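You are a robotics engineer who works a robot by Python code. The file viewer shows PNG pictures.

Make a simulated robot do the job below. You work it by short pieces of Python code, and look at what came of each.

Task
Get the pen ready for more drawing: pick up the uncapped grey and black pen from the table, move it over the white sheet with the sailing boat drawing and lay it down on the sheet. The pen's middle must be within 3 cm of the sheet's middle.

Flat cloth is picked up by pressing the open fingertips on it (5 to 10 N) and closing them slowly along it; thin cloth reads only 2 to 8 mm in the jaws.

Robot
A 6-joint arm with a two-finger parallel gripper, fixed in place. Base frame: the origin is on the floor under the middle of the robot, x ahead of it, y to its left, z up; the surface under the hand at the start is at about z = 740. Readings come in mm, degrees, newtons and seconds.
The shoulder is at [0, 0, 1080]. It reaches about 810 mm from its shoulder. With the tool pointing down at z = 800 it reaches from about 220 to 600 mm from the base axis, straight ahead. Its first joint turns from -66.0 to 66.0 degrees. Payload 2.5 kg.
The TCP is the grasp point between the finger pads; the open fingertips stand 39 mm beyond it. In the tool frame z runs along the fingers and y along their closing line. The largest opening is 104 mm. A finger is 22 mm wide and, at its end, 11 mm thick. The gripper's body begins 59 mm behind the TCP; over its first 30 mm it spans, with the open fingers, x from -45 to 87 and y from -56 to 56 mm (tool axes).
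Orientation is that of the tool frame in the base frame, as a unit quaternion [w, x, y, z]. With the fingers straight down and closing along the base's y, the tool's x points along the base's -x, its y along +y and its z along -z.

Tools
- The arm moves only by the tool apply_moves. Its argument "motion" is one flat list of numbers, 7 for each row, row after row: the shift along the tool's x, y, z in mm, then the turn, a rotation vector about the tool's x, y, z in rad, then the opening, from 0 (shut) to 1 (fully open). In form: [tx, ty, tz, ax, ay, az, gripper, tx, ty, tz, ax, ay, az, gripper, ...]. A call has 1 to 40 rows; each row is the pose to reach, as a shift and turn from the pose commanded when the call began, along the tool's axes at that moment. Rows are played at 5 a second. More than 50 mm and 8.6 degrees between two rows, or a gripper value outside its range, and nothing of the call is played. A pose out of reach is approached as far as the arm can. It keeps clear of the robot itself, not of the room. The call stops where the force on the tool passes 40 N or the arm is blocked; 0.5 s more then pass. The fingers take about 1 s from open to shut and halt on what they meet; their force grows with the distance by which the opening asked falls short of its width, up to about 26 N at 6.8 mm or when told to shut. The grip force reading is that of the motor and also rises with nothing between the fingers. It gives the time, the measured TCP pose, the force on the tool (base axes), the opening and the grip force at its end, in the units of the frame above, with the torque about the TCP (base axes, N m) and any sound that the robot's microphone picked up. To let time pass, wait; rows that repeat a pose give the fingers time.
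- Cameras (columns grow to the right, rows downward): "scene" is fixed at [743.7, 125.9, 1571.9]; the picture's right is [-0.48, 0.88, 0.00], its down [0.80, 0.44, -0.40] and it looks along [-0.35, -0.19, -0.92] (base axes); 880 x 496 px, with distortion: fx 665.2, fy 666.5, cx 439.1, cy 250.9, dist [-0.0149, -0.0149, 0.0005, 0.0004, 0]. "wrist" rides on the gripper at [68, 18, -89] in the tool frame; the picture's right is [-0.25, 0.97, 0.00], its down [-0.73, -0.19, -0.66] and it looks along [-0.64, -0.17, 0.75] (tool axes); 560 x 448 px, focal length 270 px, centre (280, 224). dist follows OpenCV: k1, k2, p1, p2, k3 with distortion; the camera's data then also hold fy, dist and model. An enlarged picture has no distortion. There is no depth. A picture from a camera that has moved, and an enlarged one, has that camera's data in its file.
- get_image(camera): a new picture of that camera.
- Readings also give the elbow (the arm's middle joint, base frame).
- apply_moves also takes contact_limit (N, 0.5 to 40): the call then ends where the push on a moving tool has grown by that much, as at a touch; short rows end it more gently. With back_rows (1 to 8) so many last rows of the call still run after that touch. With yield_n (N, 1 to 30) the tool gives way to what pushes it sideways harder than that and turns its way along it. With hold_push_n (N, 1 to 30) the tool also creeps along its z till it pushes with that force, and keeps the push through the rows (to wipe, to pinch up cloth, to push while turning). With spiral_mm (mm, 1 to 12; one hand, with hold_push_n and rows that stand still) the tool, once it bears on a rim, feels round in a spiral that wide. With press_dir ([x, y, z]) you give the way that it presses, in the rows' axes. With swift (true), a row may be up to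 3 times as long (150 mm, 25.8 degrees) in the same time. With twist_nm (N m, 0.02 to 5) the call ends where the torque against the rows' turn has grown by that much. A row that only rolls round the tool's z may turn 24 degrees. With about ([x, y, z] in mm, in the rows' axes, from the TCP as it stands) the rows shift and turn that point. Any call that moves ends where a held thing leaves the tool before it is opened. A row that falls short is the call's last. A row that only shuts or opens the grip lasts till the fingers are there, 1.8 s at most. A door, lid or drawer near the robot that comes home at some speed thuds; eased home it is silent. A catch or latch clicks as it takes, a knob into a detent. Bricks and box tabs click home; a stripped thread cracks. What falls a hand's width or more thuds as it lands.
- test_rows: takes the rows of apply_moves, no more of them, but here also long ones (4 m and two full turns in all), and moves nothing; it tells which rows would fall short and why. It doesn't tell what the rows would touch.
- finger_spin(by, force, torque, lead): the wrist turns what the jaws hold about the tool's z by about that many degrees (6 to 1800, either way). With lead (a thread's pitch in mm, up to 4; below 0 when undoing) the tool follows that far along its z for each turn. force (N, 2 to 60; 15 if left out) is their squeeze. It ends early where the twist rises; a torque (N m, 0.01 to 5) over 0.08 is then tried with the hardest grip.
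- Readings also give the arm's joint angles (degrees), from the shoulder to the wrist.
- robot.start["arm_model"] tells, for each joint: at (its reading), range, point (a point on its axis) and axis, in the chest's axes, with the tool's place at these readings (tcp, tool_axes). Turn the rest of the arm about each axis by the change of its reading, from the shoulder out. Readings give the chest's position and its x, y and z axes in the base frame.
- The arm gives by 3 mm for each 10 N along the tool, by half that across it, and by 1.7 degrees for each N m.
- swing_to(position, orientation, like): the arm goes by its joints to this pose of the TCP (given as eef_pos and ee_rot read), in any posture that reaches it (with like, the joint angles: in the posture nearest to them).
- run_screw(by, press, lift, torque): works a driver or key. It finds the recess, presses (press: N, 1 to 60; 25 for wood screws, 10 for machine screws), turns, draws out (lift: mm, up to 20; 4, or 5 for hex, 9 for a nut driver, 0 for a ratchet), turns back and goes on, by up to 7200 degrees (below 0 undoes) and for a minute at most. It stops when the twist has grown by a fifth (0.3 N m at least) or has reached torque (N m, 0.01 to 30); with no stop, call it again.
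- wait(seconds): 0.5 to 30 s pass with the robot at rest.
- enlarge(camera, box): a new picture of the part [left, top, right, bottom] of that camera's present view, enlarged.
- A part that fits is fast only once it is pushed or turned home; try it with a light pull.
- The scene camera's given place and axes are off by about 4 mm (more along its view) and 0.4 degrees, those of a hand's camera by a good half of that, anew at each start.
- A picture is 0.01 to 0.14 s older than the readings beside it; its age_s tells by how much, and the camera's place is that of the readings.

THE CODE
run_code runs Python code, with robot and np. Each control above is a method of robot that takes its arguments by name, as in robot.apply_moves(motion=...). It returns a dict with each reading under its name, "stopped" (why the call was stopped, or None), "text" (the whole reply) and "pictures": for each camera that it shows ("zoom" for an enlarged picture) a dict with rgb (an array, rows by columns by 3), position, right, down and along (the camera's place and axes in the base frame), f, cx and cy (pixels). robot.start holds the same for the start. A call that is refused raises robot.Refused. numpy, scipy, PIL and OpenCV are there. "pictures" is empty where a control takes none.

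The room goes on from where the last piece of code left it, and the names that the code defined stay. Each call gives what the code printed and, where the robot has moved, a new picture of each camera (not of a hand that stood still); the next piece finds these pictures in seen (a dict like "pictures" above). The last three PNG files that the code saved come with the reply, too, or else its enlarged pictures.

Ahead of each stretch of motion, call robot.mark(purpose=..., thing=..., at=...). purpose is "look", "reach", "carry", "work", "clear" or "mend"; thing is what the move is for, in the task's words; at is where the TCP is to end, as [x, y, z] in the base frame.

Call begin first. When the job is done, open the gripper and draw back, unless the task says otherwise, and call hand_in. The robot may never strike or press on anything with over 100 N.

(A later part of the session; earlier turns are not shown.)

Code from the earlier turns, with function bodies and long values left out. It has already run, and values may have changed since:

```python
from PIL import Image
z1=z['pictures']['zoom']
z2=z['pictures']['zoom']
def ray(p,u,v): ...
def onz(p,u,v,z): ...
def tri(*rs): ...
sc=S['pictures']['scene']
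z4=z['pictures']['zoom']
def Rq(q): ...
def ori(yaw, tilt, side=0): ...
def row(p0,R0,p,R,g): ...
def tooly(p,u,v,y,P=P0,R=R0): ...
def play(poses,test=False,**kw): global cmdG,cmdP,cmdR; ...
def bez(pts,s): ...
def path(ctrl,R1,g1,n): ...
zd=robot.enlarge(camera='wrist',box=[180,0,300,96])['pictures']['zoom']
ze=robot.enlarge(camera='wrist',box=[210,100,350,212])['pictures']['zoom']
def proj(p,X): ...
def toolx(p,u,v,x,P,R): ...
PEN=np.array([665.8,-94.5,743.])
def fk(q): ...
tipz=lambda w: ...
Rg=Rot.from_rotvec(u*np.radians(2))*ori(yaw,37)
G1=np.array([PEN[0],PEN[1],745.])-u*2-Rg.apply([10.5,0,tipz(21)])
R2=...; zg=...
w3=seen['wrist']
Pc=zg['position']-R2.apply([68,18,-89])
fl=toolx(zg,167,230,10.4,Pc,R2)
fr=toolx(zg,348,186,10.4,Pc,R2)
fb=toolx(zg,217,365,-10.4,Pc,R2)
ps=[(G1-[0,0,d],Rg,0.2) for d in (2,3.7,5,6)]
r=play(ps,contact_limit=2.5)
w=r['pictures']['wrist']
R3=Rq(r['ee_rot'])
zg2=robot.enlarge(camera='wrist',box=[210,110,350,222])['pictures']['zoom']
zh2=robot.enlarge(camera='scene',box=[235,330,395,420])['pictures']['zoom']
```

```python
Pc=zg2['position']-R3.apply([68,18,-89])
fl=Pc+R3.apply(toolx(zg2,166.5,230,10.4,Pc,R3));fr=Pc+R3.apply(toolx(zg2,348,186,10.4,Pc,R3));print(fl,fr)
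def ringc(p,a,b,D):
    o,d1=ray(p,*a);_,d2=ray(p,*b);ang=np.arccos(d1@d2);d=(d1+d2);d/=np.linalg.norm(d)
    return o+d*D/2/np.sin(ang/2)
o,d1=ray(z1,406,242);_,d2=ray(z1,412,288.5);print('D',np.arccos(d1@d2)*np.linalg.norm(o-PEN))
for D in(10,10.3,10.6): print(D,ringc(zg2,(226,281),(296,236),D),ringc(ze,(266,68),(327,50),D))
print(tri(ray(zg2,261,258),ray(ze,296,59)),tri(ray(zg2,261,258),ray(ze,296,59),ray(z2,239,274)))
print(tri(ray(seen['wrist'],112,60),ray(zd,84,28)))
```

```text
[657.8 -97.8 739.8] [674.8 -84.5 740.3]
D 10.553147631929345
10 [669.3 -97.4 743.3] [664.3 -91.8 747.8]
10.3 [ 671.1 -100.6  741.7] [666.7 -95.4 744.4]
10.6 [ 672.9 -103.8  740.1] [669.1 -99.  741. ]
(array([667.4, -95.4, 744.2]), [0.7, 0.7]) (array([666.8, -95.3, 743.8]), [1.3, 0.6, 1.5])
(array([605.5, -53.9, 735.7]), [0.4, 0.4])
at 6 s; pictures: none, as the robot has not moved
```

```python
cmdR=Rg;cmdP=np.array([G1[0],G1[1],768.6]);C0=cmdP.copy()
ps=[(C0-[0,0,0.3],Rg,0.16),(C0-[0,0,1.2],Rg,0.125),(C0-[0,0,2.1],Rg,0.06),(C0-[0,0,2.1],Rg,0),(C0-[0,0,2.1],Rg,0)]
r=play(ps);print(r['text'])
zg3=robot.enlarge(camera='wrist',box=[210,110,350,222])['pictures']['zoom']
Image.fromarray((255*(zg3['rgb']/255.)**0.6).astype('uint8')).resize((1120,896)).save('b.png')
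```

```text
time: 8.0
eef_pos: [661.7, -89.1, 765.3]
ee_rot: [0.291, 0.418, 0.852, -0.125]
ft_force: [-0.3, 0.0, 0.3]
mean force: [0.1, -0.21, 0.22]
wrist_torque: [-0.02, 0.01, 0.02]
grip_width: 10.4
grip_force: 26.4
joint angles: [-0.6, 93.3, 0.0, 24.7, -54.9, 51.5, 65.1]
elbow: [329.5, 1.7, 1032.5]
joints allow a turn about the tool's z of: [100.0, -240.0]
chest position: [-0.1, -0.5, 1080.8]
chest axes: [[1.0, 0.0, 0.0], [0.0, 1.0, 0.0], [0.0, 0.0, 1.0]]
at 8 s; pictures: scene, wrist, b.png
```

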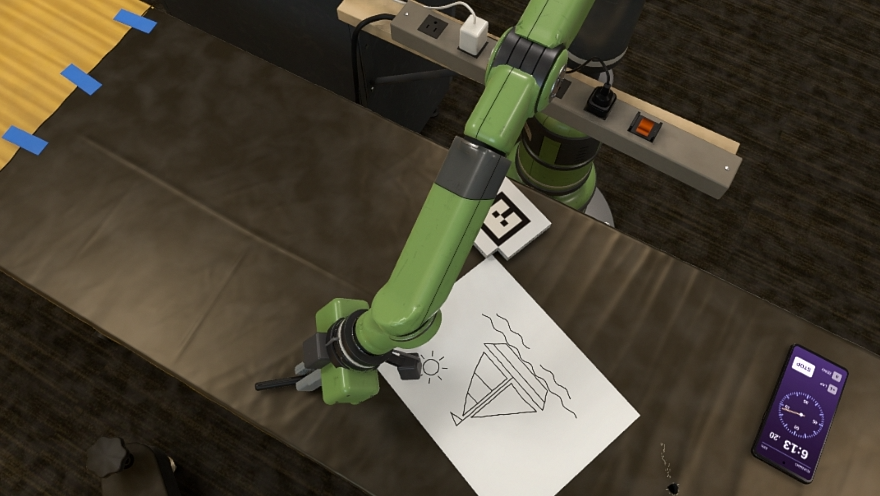

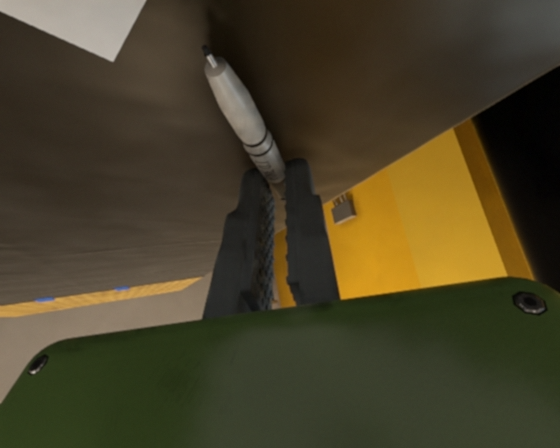

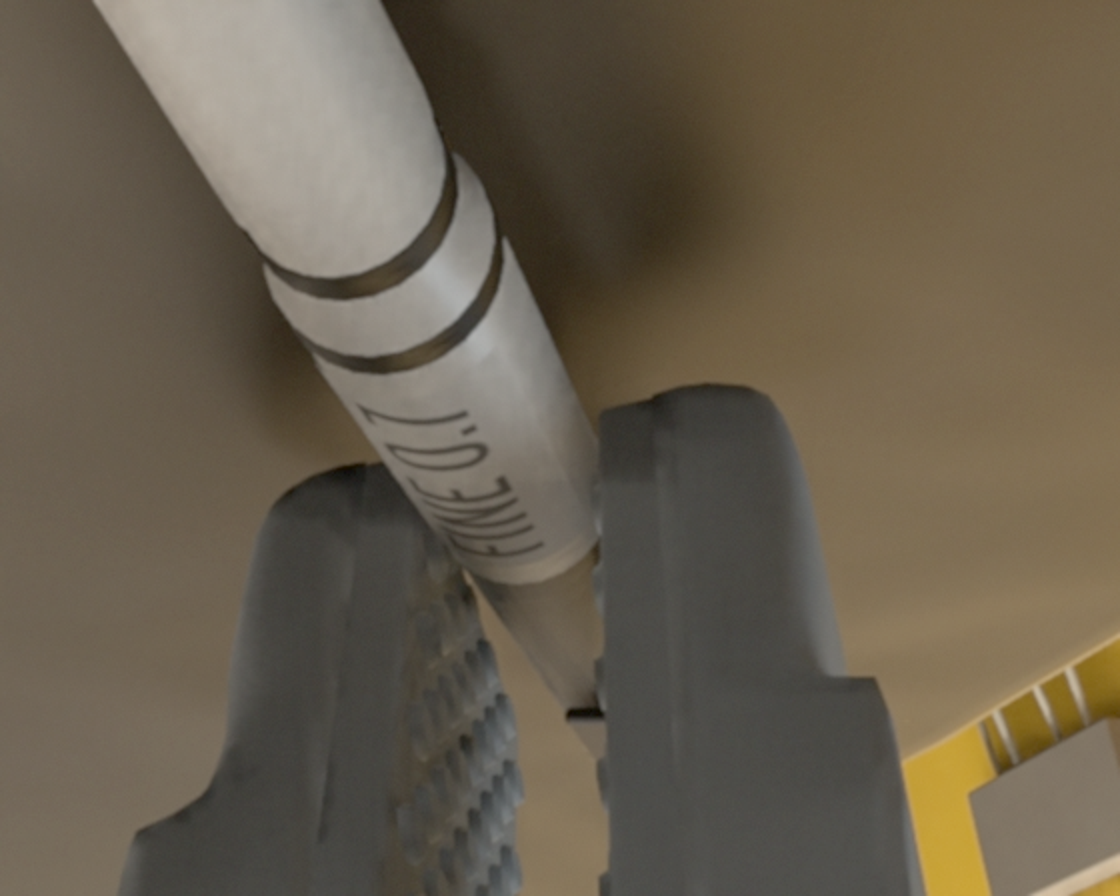

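```python
GC=cmdP.copy()
off=np.array([605,-52.2,738])-onz(z1,715,128,738);print(off)
A=onz(z4,158,219,738)+off;Cc=onz(z4,692.5,340,738)+off;B=onz(z4,404,28,738)+off
MID=(A+Cc)/2;print(A,B,Cc,MID,np.linalg.norm(A-B),np.linalg.norm(Cc-B))
PL=GC+np.array([MID[0]-PEN[0],MID[1]-PEN[1],0]);print(PL)
dv=PL-GC
L1=GC+[0,0,35]+dv*0.03
ps=path([GC+[0,0,18],L1],Rg,0,5)
t=play(ps+[(GC+dv*.5+[0,0,60],Rg,0),(PL+[0,0,15],Rg,0),(PL-[0,0,5],Rg,0)],test=True);print(t['text'])
if 'every row' in t['text']:
    robot.mark(purpose='carry',thing='grey and black pen',at=[float(v) for v in PL])
    r=play(ps);print(r['text'])
```

```text
[ 5. 10.  0.]
[605.  -52.2 738. ] [404.4  27.4 738. ] [507.5 286.4 738. ] [556.2 117.1 738. ] 215.75774765232322 278.7755633458449
[550.5 122.9 766.5]
every row is in reach
time: 9.5
eef_pos: [656.4, -82.5, 802.2]
ee_rot: [0.291, 0.418, 0.852, -0.125]
ft_force: [0.3, -0.3, -1.0]
wrist_torque: [-0.03, 0.0, 0.04]
grip_width: 10.4
grip_force: 26.4
joint angles: [-1.2, 84.2, 0.0, 37.4, -56.8, 48.8, 70.0]
elbow: [333.2, 7.6, 1086.8]
joints allow a turn about the tool's z of: [100.0, -240.0]
chest position: [-0.1, -0.5, 1080.8]
chest axes: [[1.0, 0.0, 0.0], [0.0, 1.0, 0.0], [0.0, 0.0, 1.0]]
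at 10 s; pictures: scene, wrist
```

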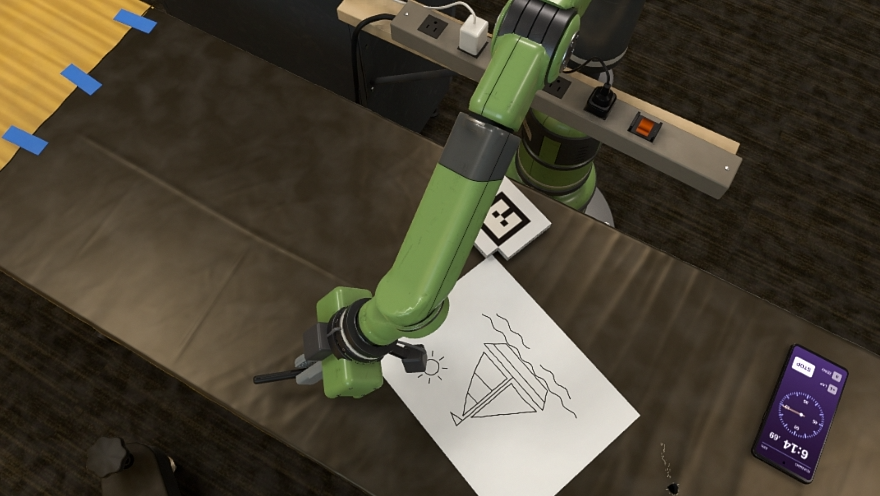

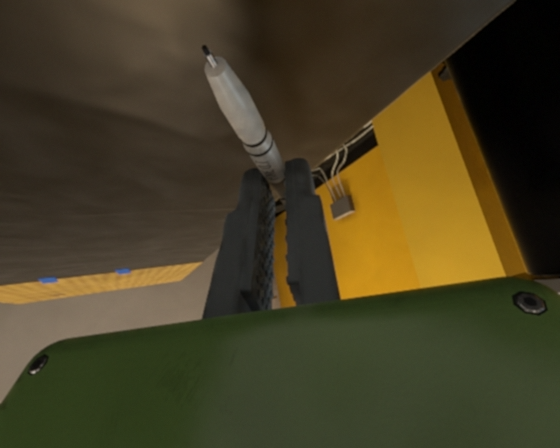

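```python
ps=path([cmdP+dv*0.3+[0,0,25],PL+[0,0,60],PL+[0,0,10]],Rg,0,12)
t=play(ps,test=True);print(t['text'])
if 'every row' in t['text']:
    r=play(ps);print(r['text'])
    if not r['stopped'] and r['grip_width']>8:
        ps=[(PL+[0,0,d],Rg,0) for d in (6,3,1.5,0.5,-0.3,-1.0)]
        r=play(ps,contact_limit=2);print(r['text'])
        zg4=robot.enlarge(camera='wrist',box=[150,30,370,206])['pictures']['zoom']
        print(zg3['position'],zg4['position'])
        Image.fromarray(zg4['rgb']).resize((1120,896)).save('b.png')
```

```text
every row is in reach
time: 12.2
eef_pos: [552.2, 122.0, 776.2]
ee_rot: [0.291, 0.418, 0.852, -0.125]
ft_force: [0.1, -1.1, -0.6]
wrist_torque: [-0.01, 0.02, 0.0]
grip_width: 10.4
grip_force: 25.8
joint angles: [-24.7, 75.7, 0.0, 65.5, -70.6, 50.6, 108.4]
elbow: [296.3, 136.1, 1136.2]
joints allow a turn about the tool's z of: [60.0, -280.0]
chest position: [-0.1, -0.5, 1080.8]
chest axes: [[1.0, 0.0, 0.0], [0.0, 1.0, 0.0], [0.0, 0.0, 1.0]]
time: 14.1
eef_pos: [551.7, 122.7, 765.6]
ee_rot: [0.291, 0.418, 0.852, -0.125]
ft_force: [-0.2, 0.1, 0.0]
wrist_torque: [0.02, -0.04, -0.02]
grip_width: 10.4
grip_force: 25.6
joint angles: [-24.9, 77.3, 0.0, 64.1, -70.7, 50.5, 108.8]
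elbow: [298.0, 138.0, 1124.1]
joints allow a turn about the tool's z of: [60.0, -280.0]
chest position: [-0.1, -0.5, 1080.8]
chest axes: [[1.0, 0.0, 0.0], [0.0, 1.0, 0.0], [0.0, 0.0, 1.0]]
stopped in row 6: the force on the tool changed by as much as was asked; the commanded pose now lies on the row's line, as far along as the tool got
[607.6   7.6 794.5] [497.6 218.8 795.4]
at 14 s; pictures: scene, wrist, b.png
```

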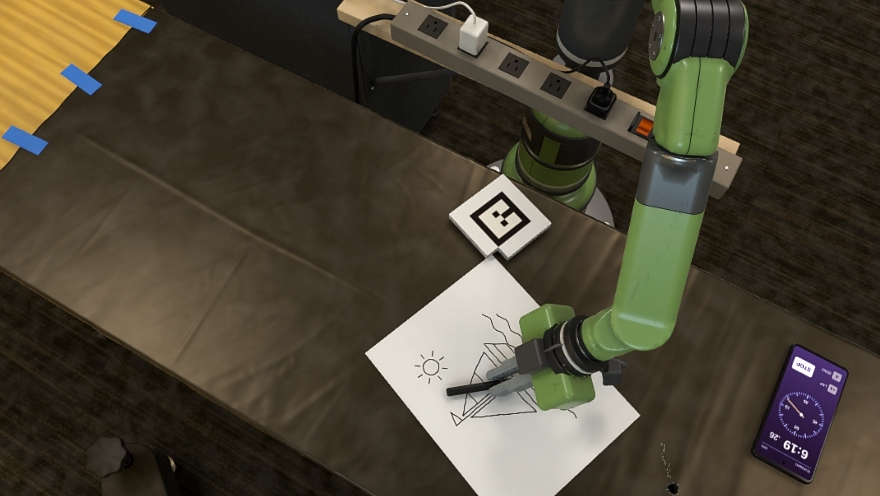

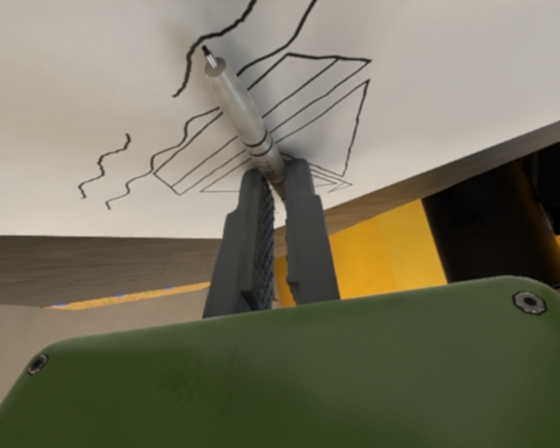

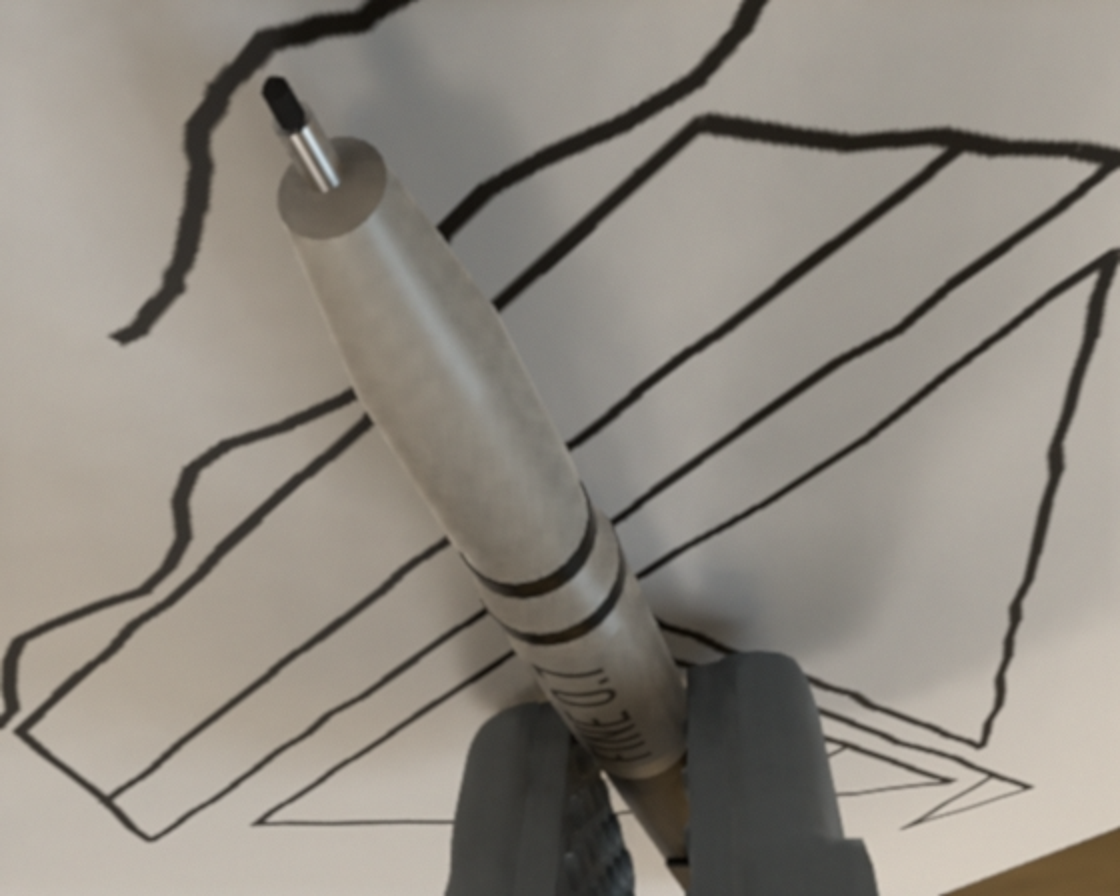

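```python
cmdR=Rg;cmdP=np.array([PL[0],PL[1],766.5]);C0=cmdP.copy()
END=C0+[-70,45,125]
ps=[(C0,Rg,0.14),(C0+[0,0,1],Rg,0.18),(C0+[0,0,3.5],Rg,0.22),(C0+[-1,1,9],Rg,0.26),(C0+[-4,4,19],Rg,0.32)]
Q=ps[-1][0]
for s in (0.14,0.32,0.52,0.71,0.86,0.96,1.0):
    ps.append((bez([Q,Q+[-22,18,55],END],s),Rg,0.32+0.68*s))
t=play(ps,test=True);print(t['text'])
if 'every row' in t['text']:
    robot.mark(purpose='clear',thing='grey and black pen',at=[float(v) for v in END])
    r=play(ps);print(r['text'])
    z5=robot.enlarge(camera='scene',box=[350,240,670,496])['pictures']['zoom']
    Image.fromarray(z5['rgb']).save('c.png')
```

```text
every row is in reach
time: 17.1
eef_pos: [479.0, 168.4, 891.1]
ee_rot: [0.294, 0.417, 0.851, -0.123]
ft_force: [-0.2, 0.1, -0.2]
wrist_torque: [0.01, -0.01, 0.0]
grip_width: 103.9
grip_force: 0.0
joint angles: [-33.6, 54.5, 0.0, 86.5, -68.6, 56.0, 111.4]
elbow: [236.8, 155.8, 1247.2]
joints allow a turn about the tool's z of: [60.0, -280.0]
chest position: [-0.1, -0.5, 1080.8]
chest axes: [[1.0, 0.0, 0.0], [0.0, 1.0, 0.0], [0.0, 0.0, 1.0]]
at 17 s; pictures: scene, wrist, c.png
```

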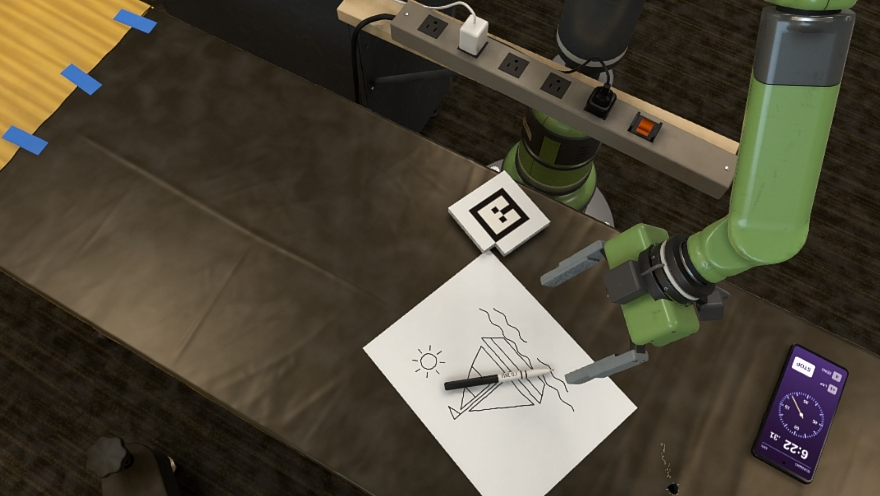

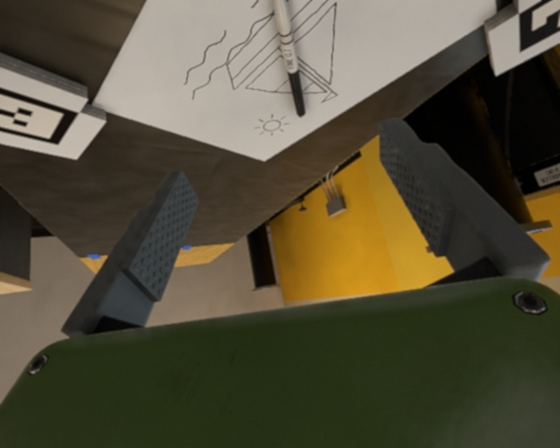

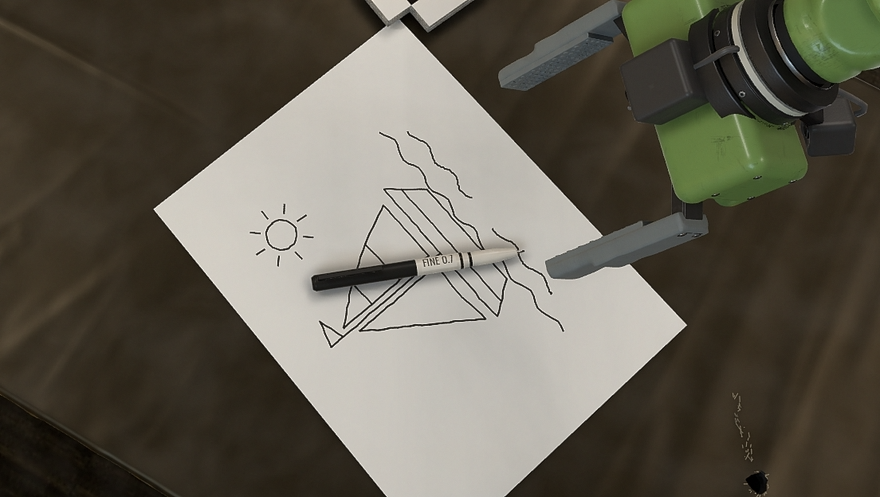

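```python
A2=onz(z5,153.5,209,738)+off;C2=onz(z5,686.5,325,738)+off;M2=(A2+C2)/2
pm=(onz(z5,311,284,743.3)+onz(z5,526,251,743.3))/2+off
print('sheet mid',M2,'shift',np.linalg.norm(M2-MID),'turn',np.degrees(np.arctan2(*(C2-A2)[1::-1])-np.arctan2(*(Cc-A)[1::-1])))
print('pen mid',pm,'dist',np.linalg.norm((pm-M2)[:2]))
a0,b0,a1,b1=[onz(sc,*uv,755) for uv in((449,215),(551,223),(448.5,208),(550,221))]
print('block shift',np.linalg.norm((a1+b1-a0-b0)/2),'turn',np.degrees(np.arctan2(*(b1-a1)[1::-1])-np.arctan2(*(b0-a0)[1::-1])))
robot.wait(seconds=1)
z6=robot.enlarge(camera='scene',box=[350,240,670,496])['pictures']['zoom']
Image.fromarray(z6['rgb']).save('c.png')
now=robot.get_image(camera='scene')['pictures']['scene']['rgb']
Image.fromarray(np.hstack([sc['rgb'][150:290,430:570],now[150:290,430:570]])).resize((1120,560)).save('a.png')
```

```text
sheet mid [550.6 110.6 738. ] shift 8.632490506200154 turn 0.4437959747085425
pen mid [551.5 113.3 743.3] dist 2.8935990038606665
block shift 6.923255614669826 turn -3.1637907390117586
at 18 s; pictures: scene, wrist, c.png, a.png
```

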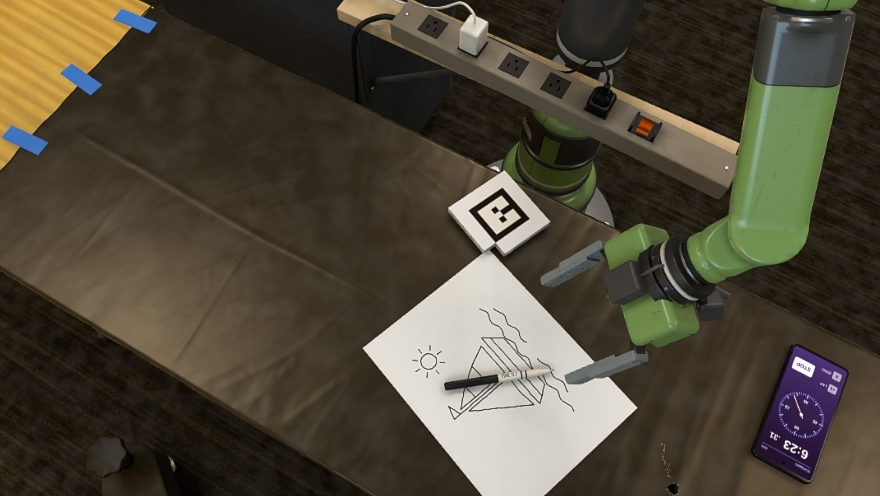

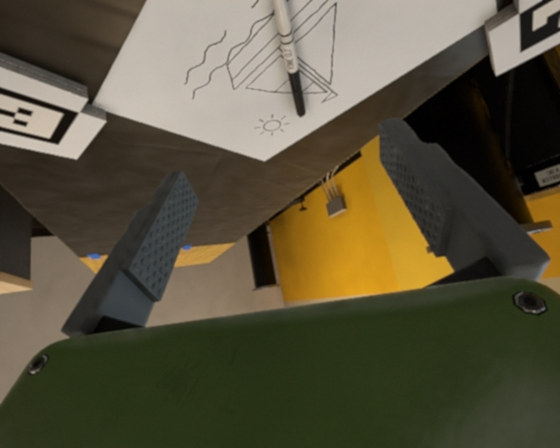

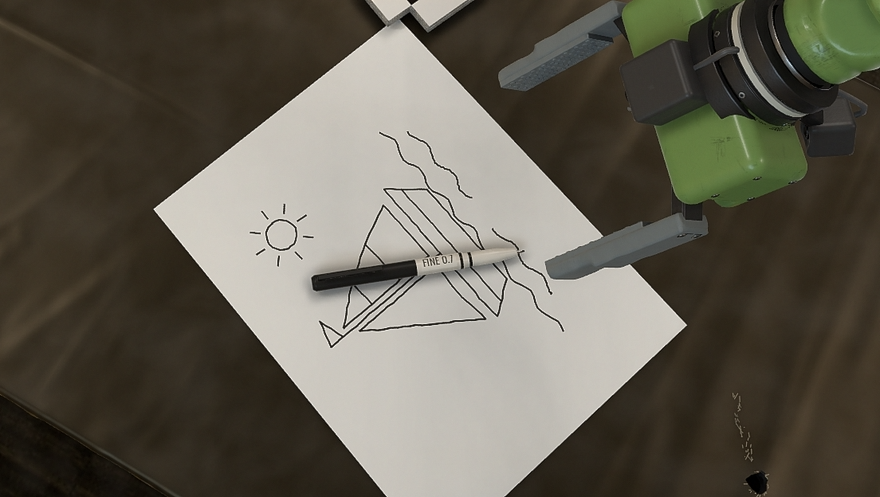

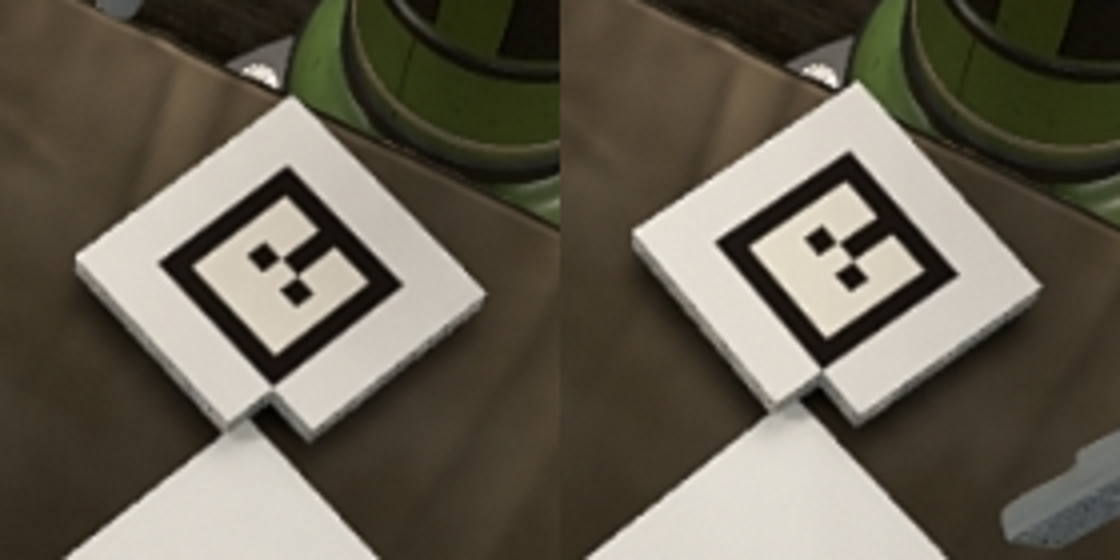

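Request:
hand_in()

```text
Handed in.
```

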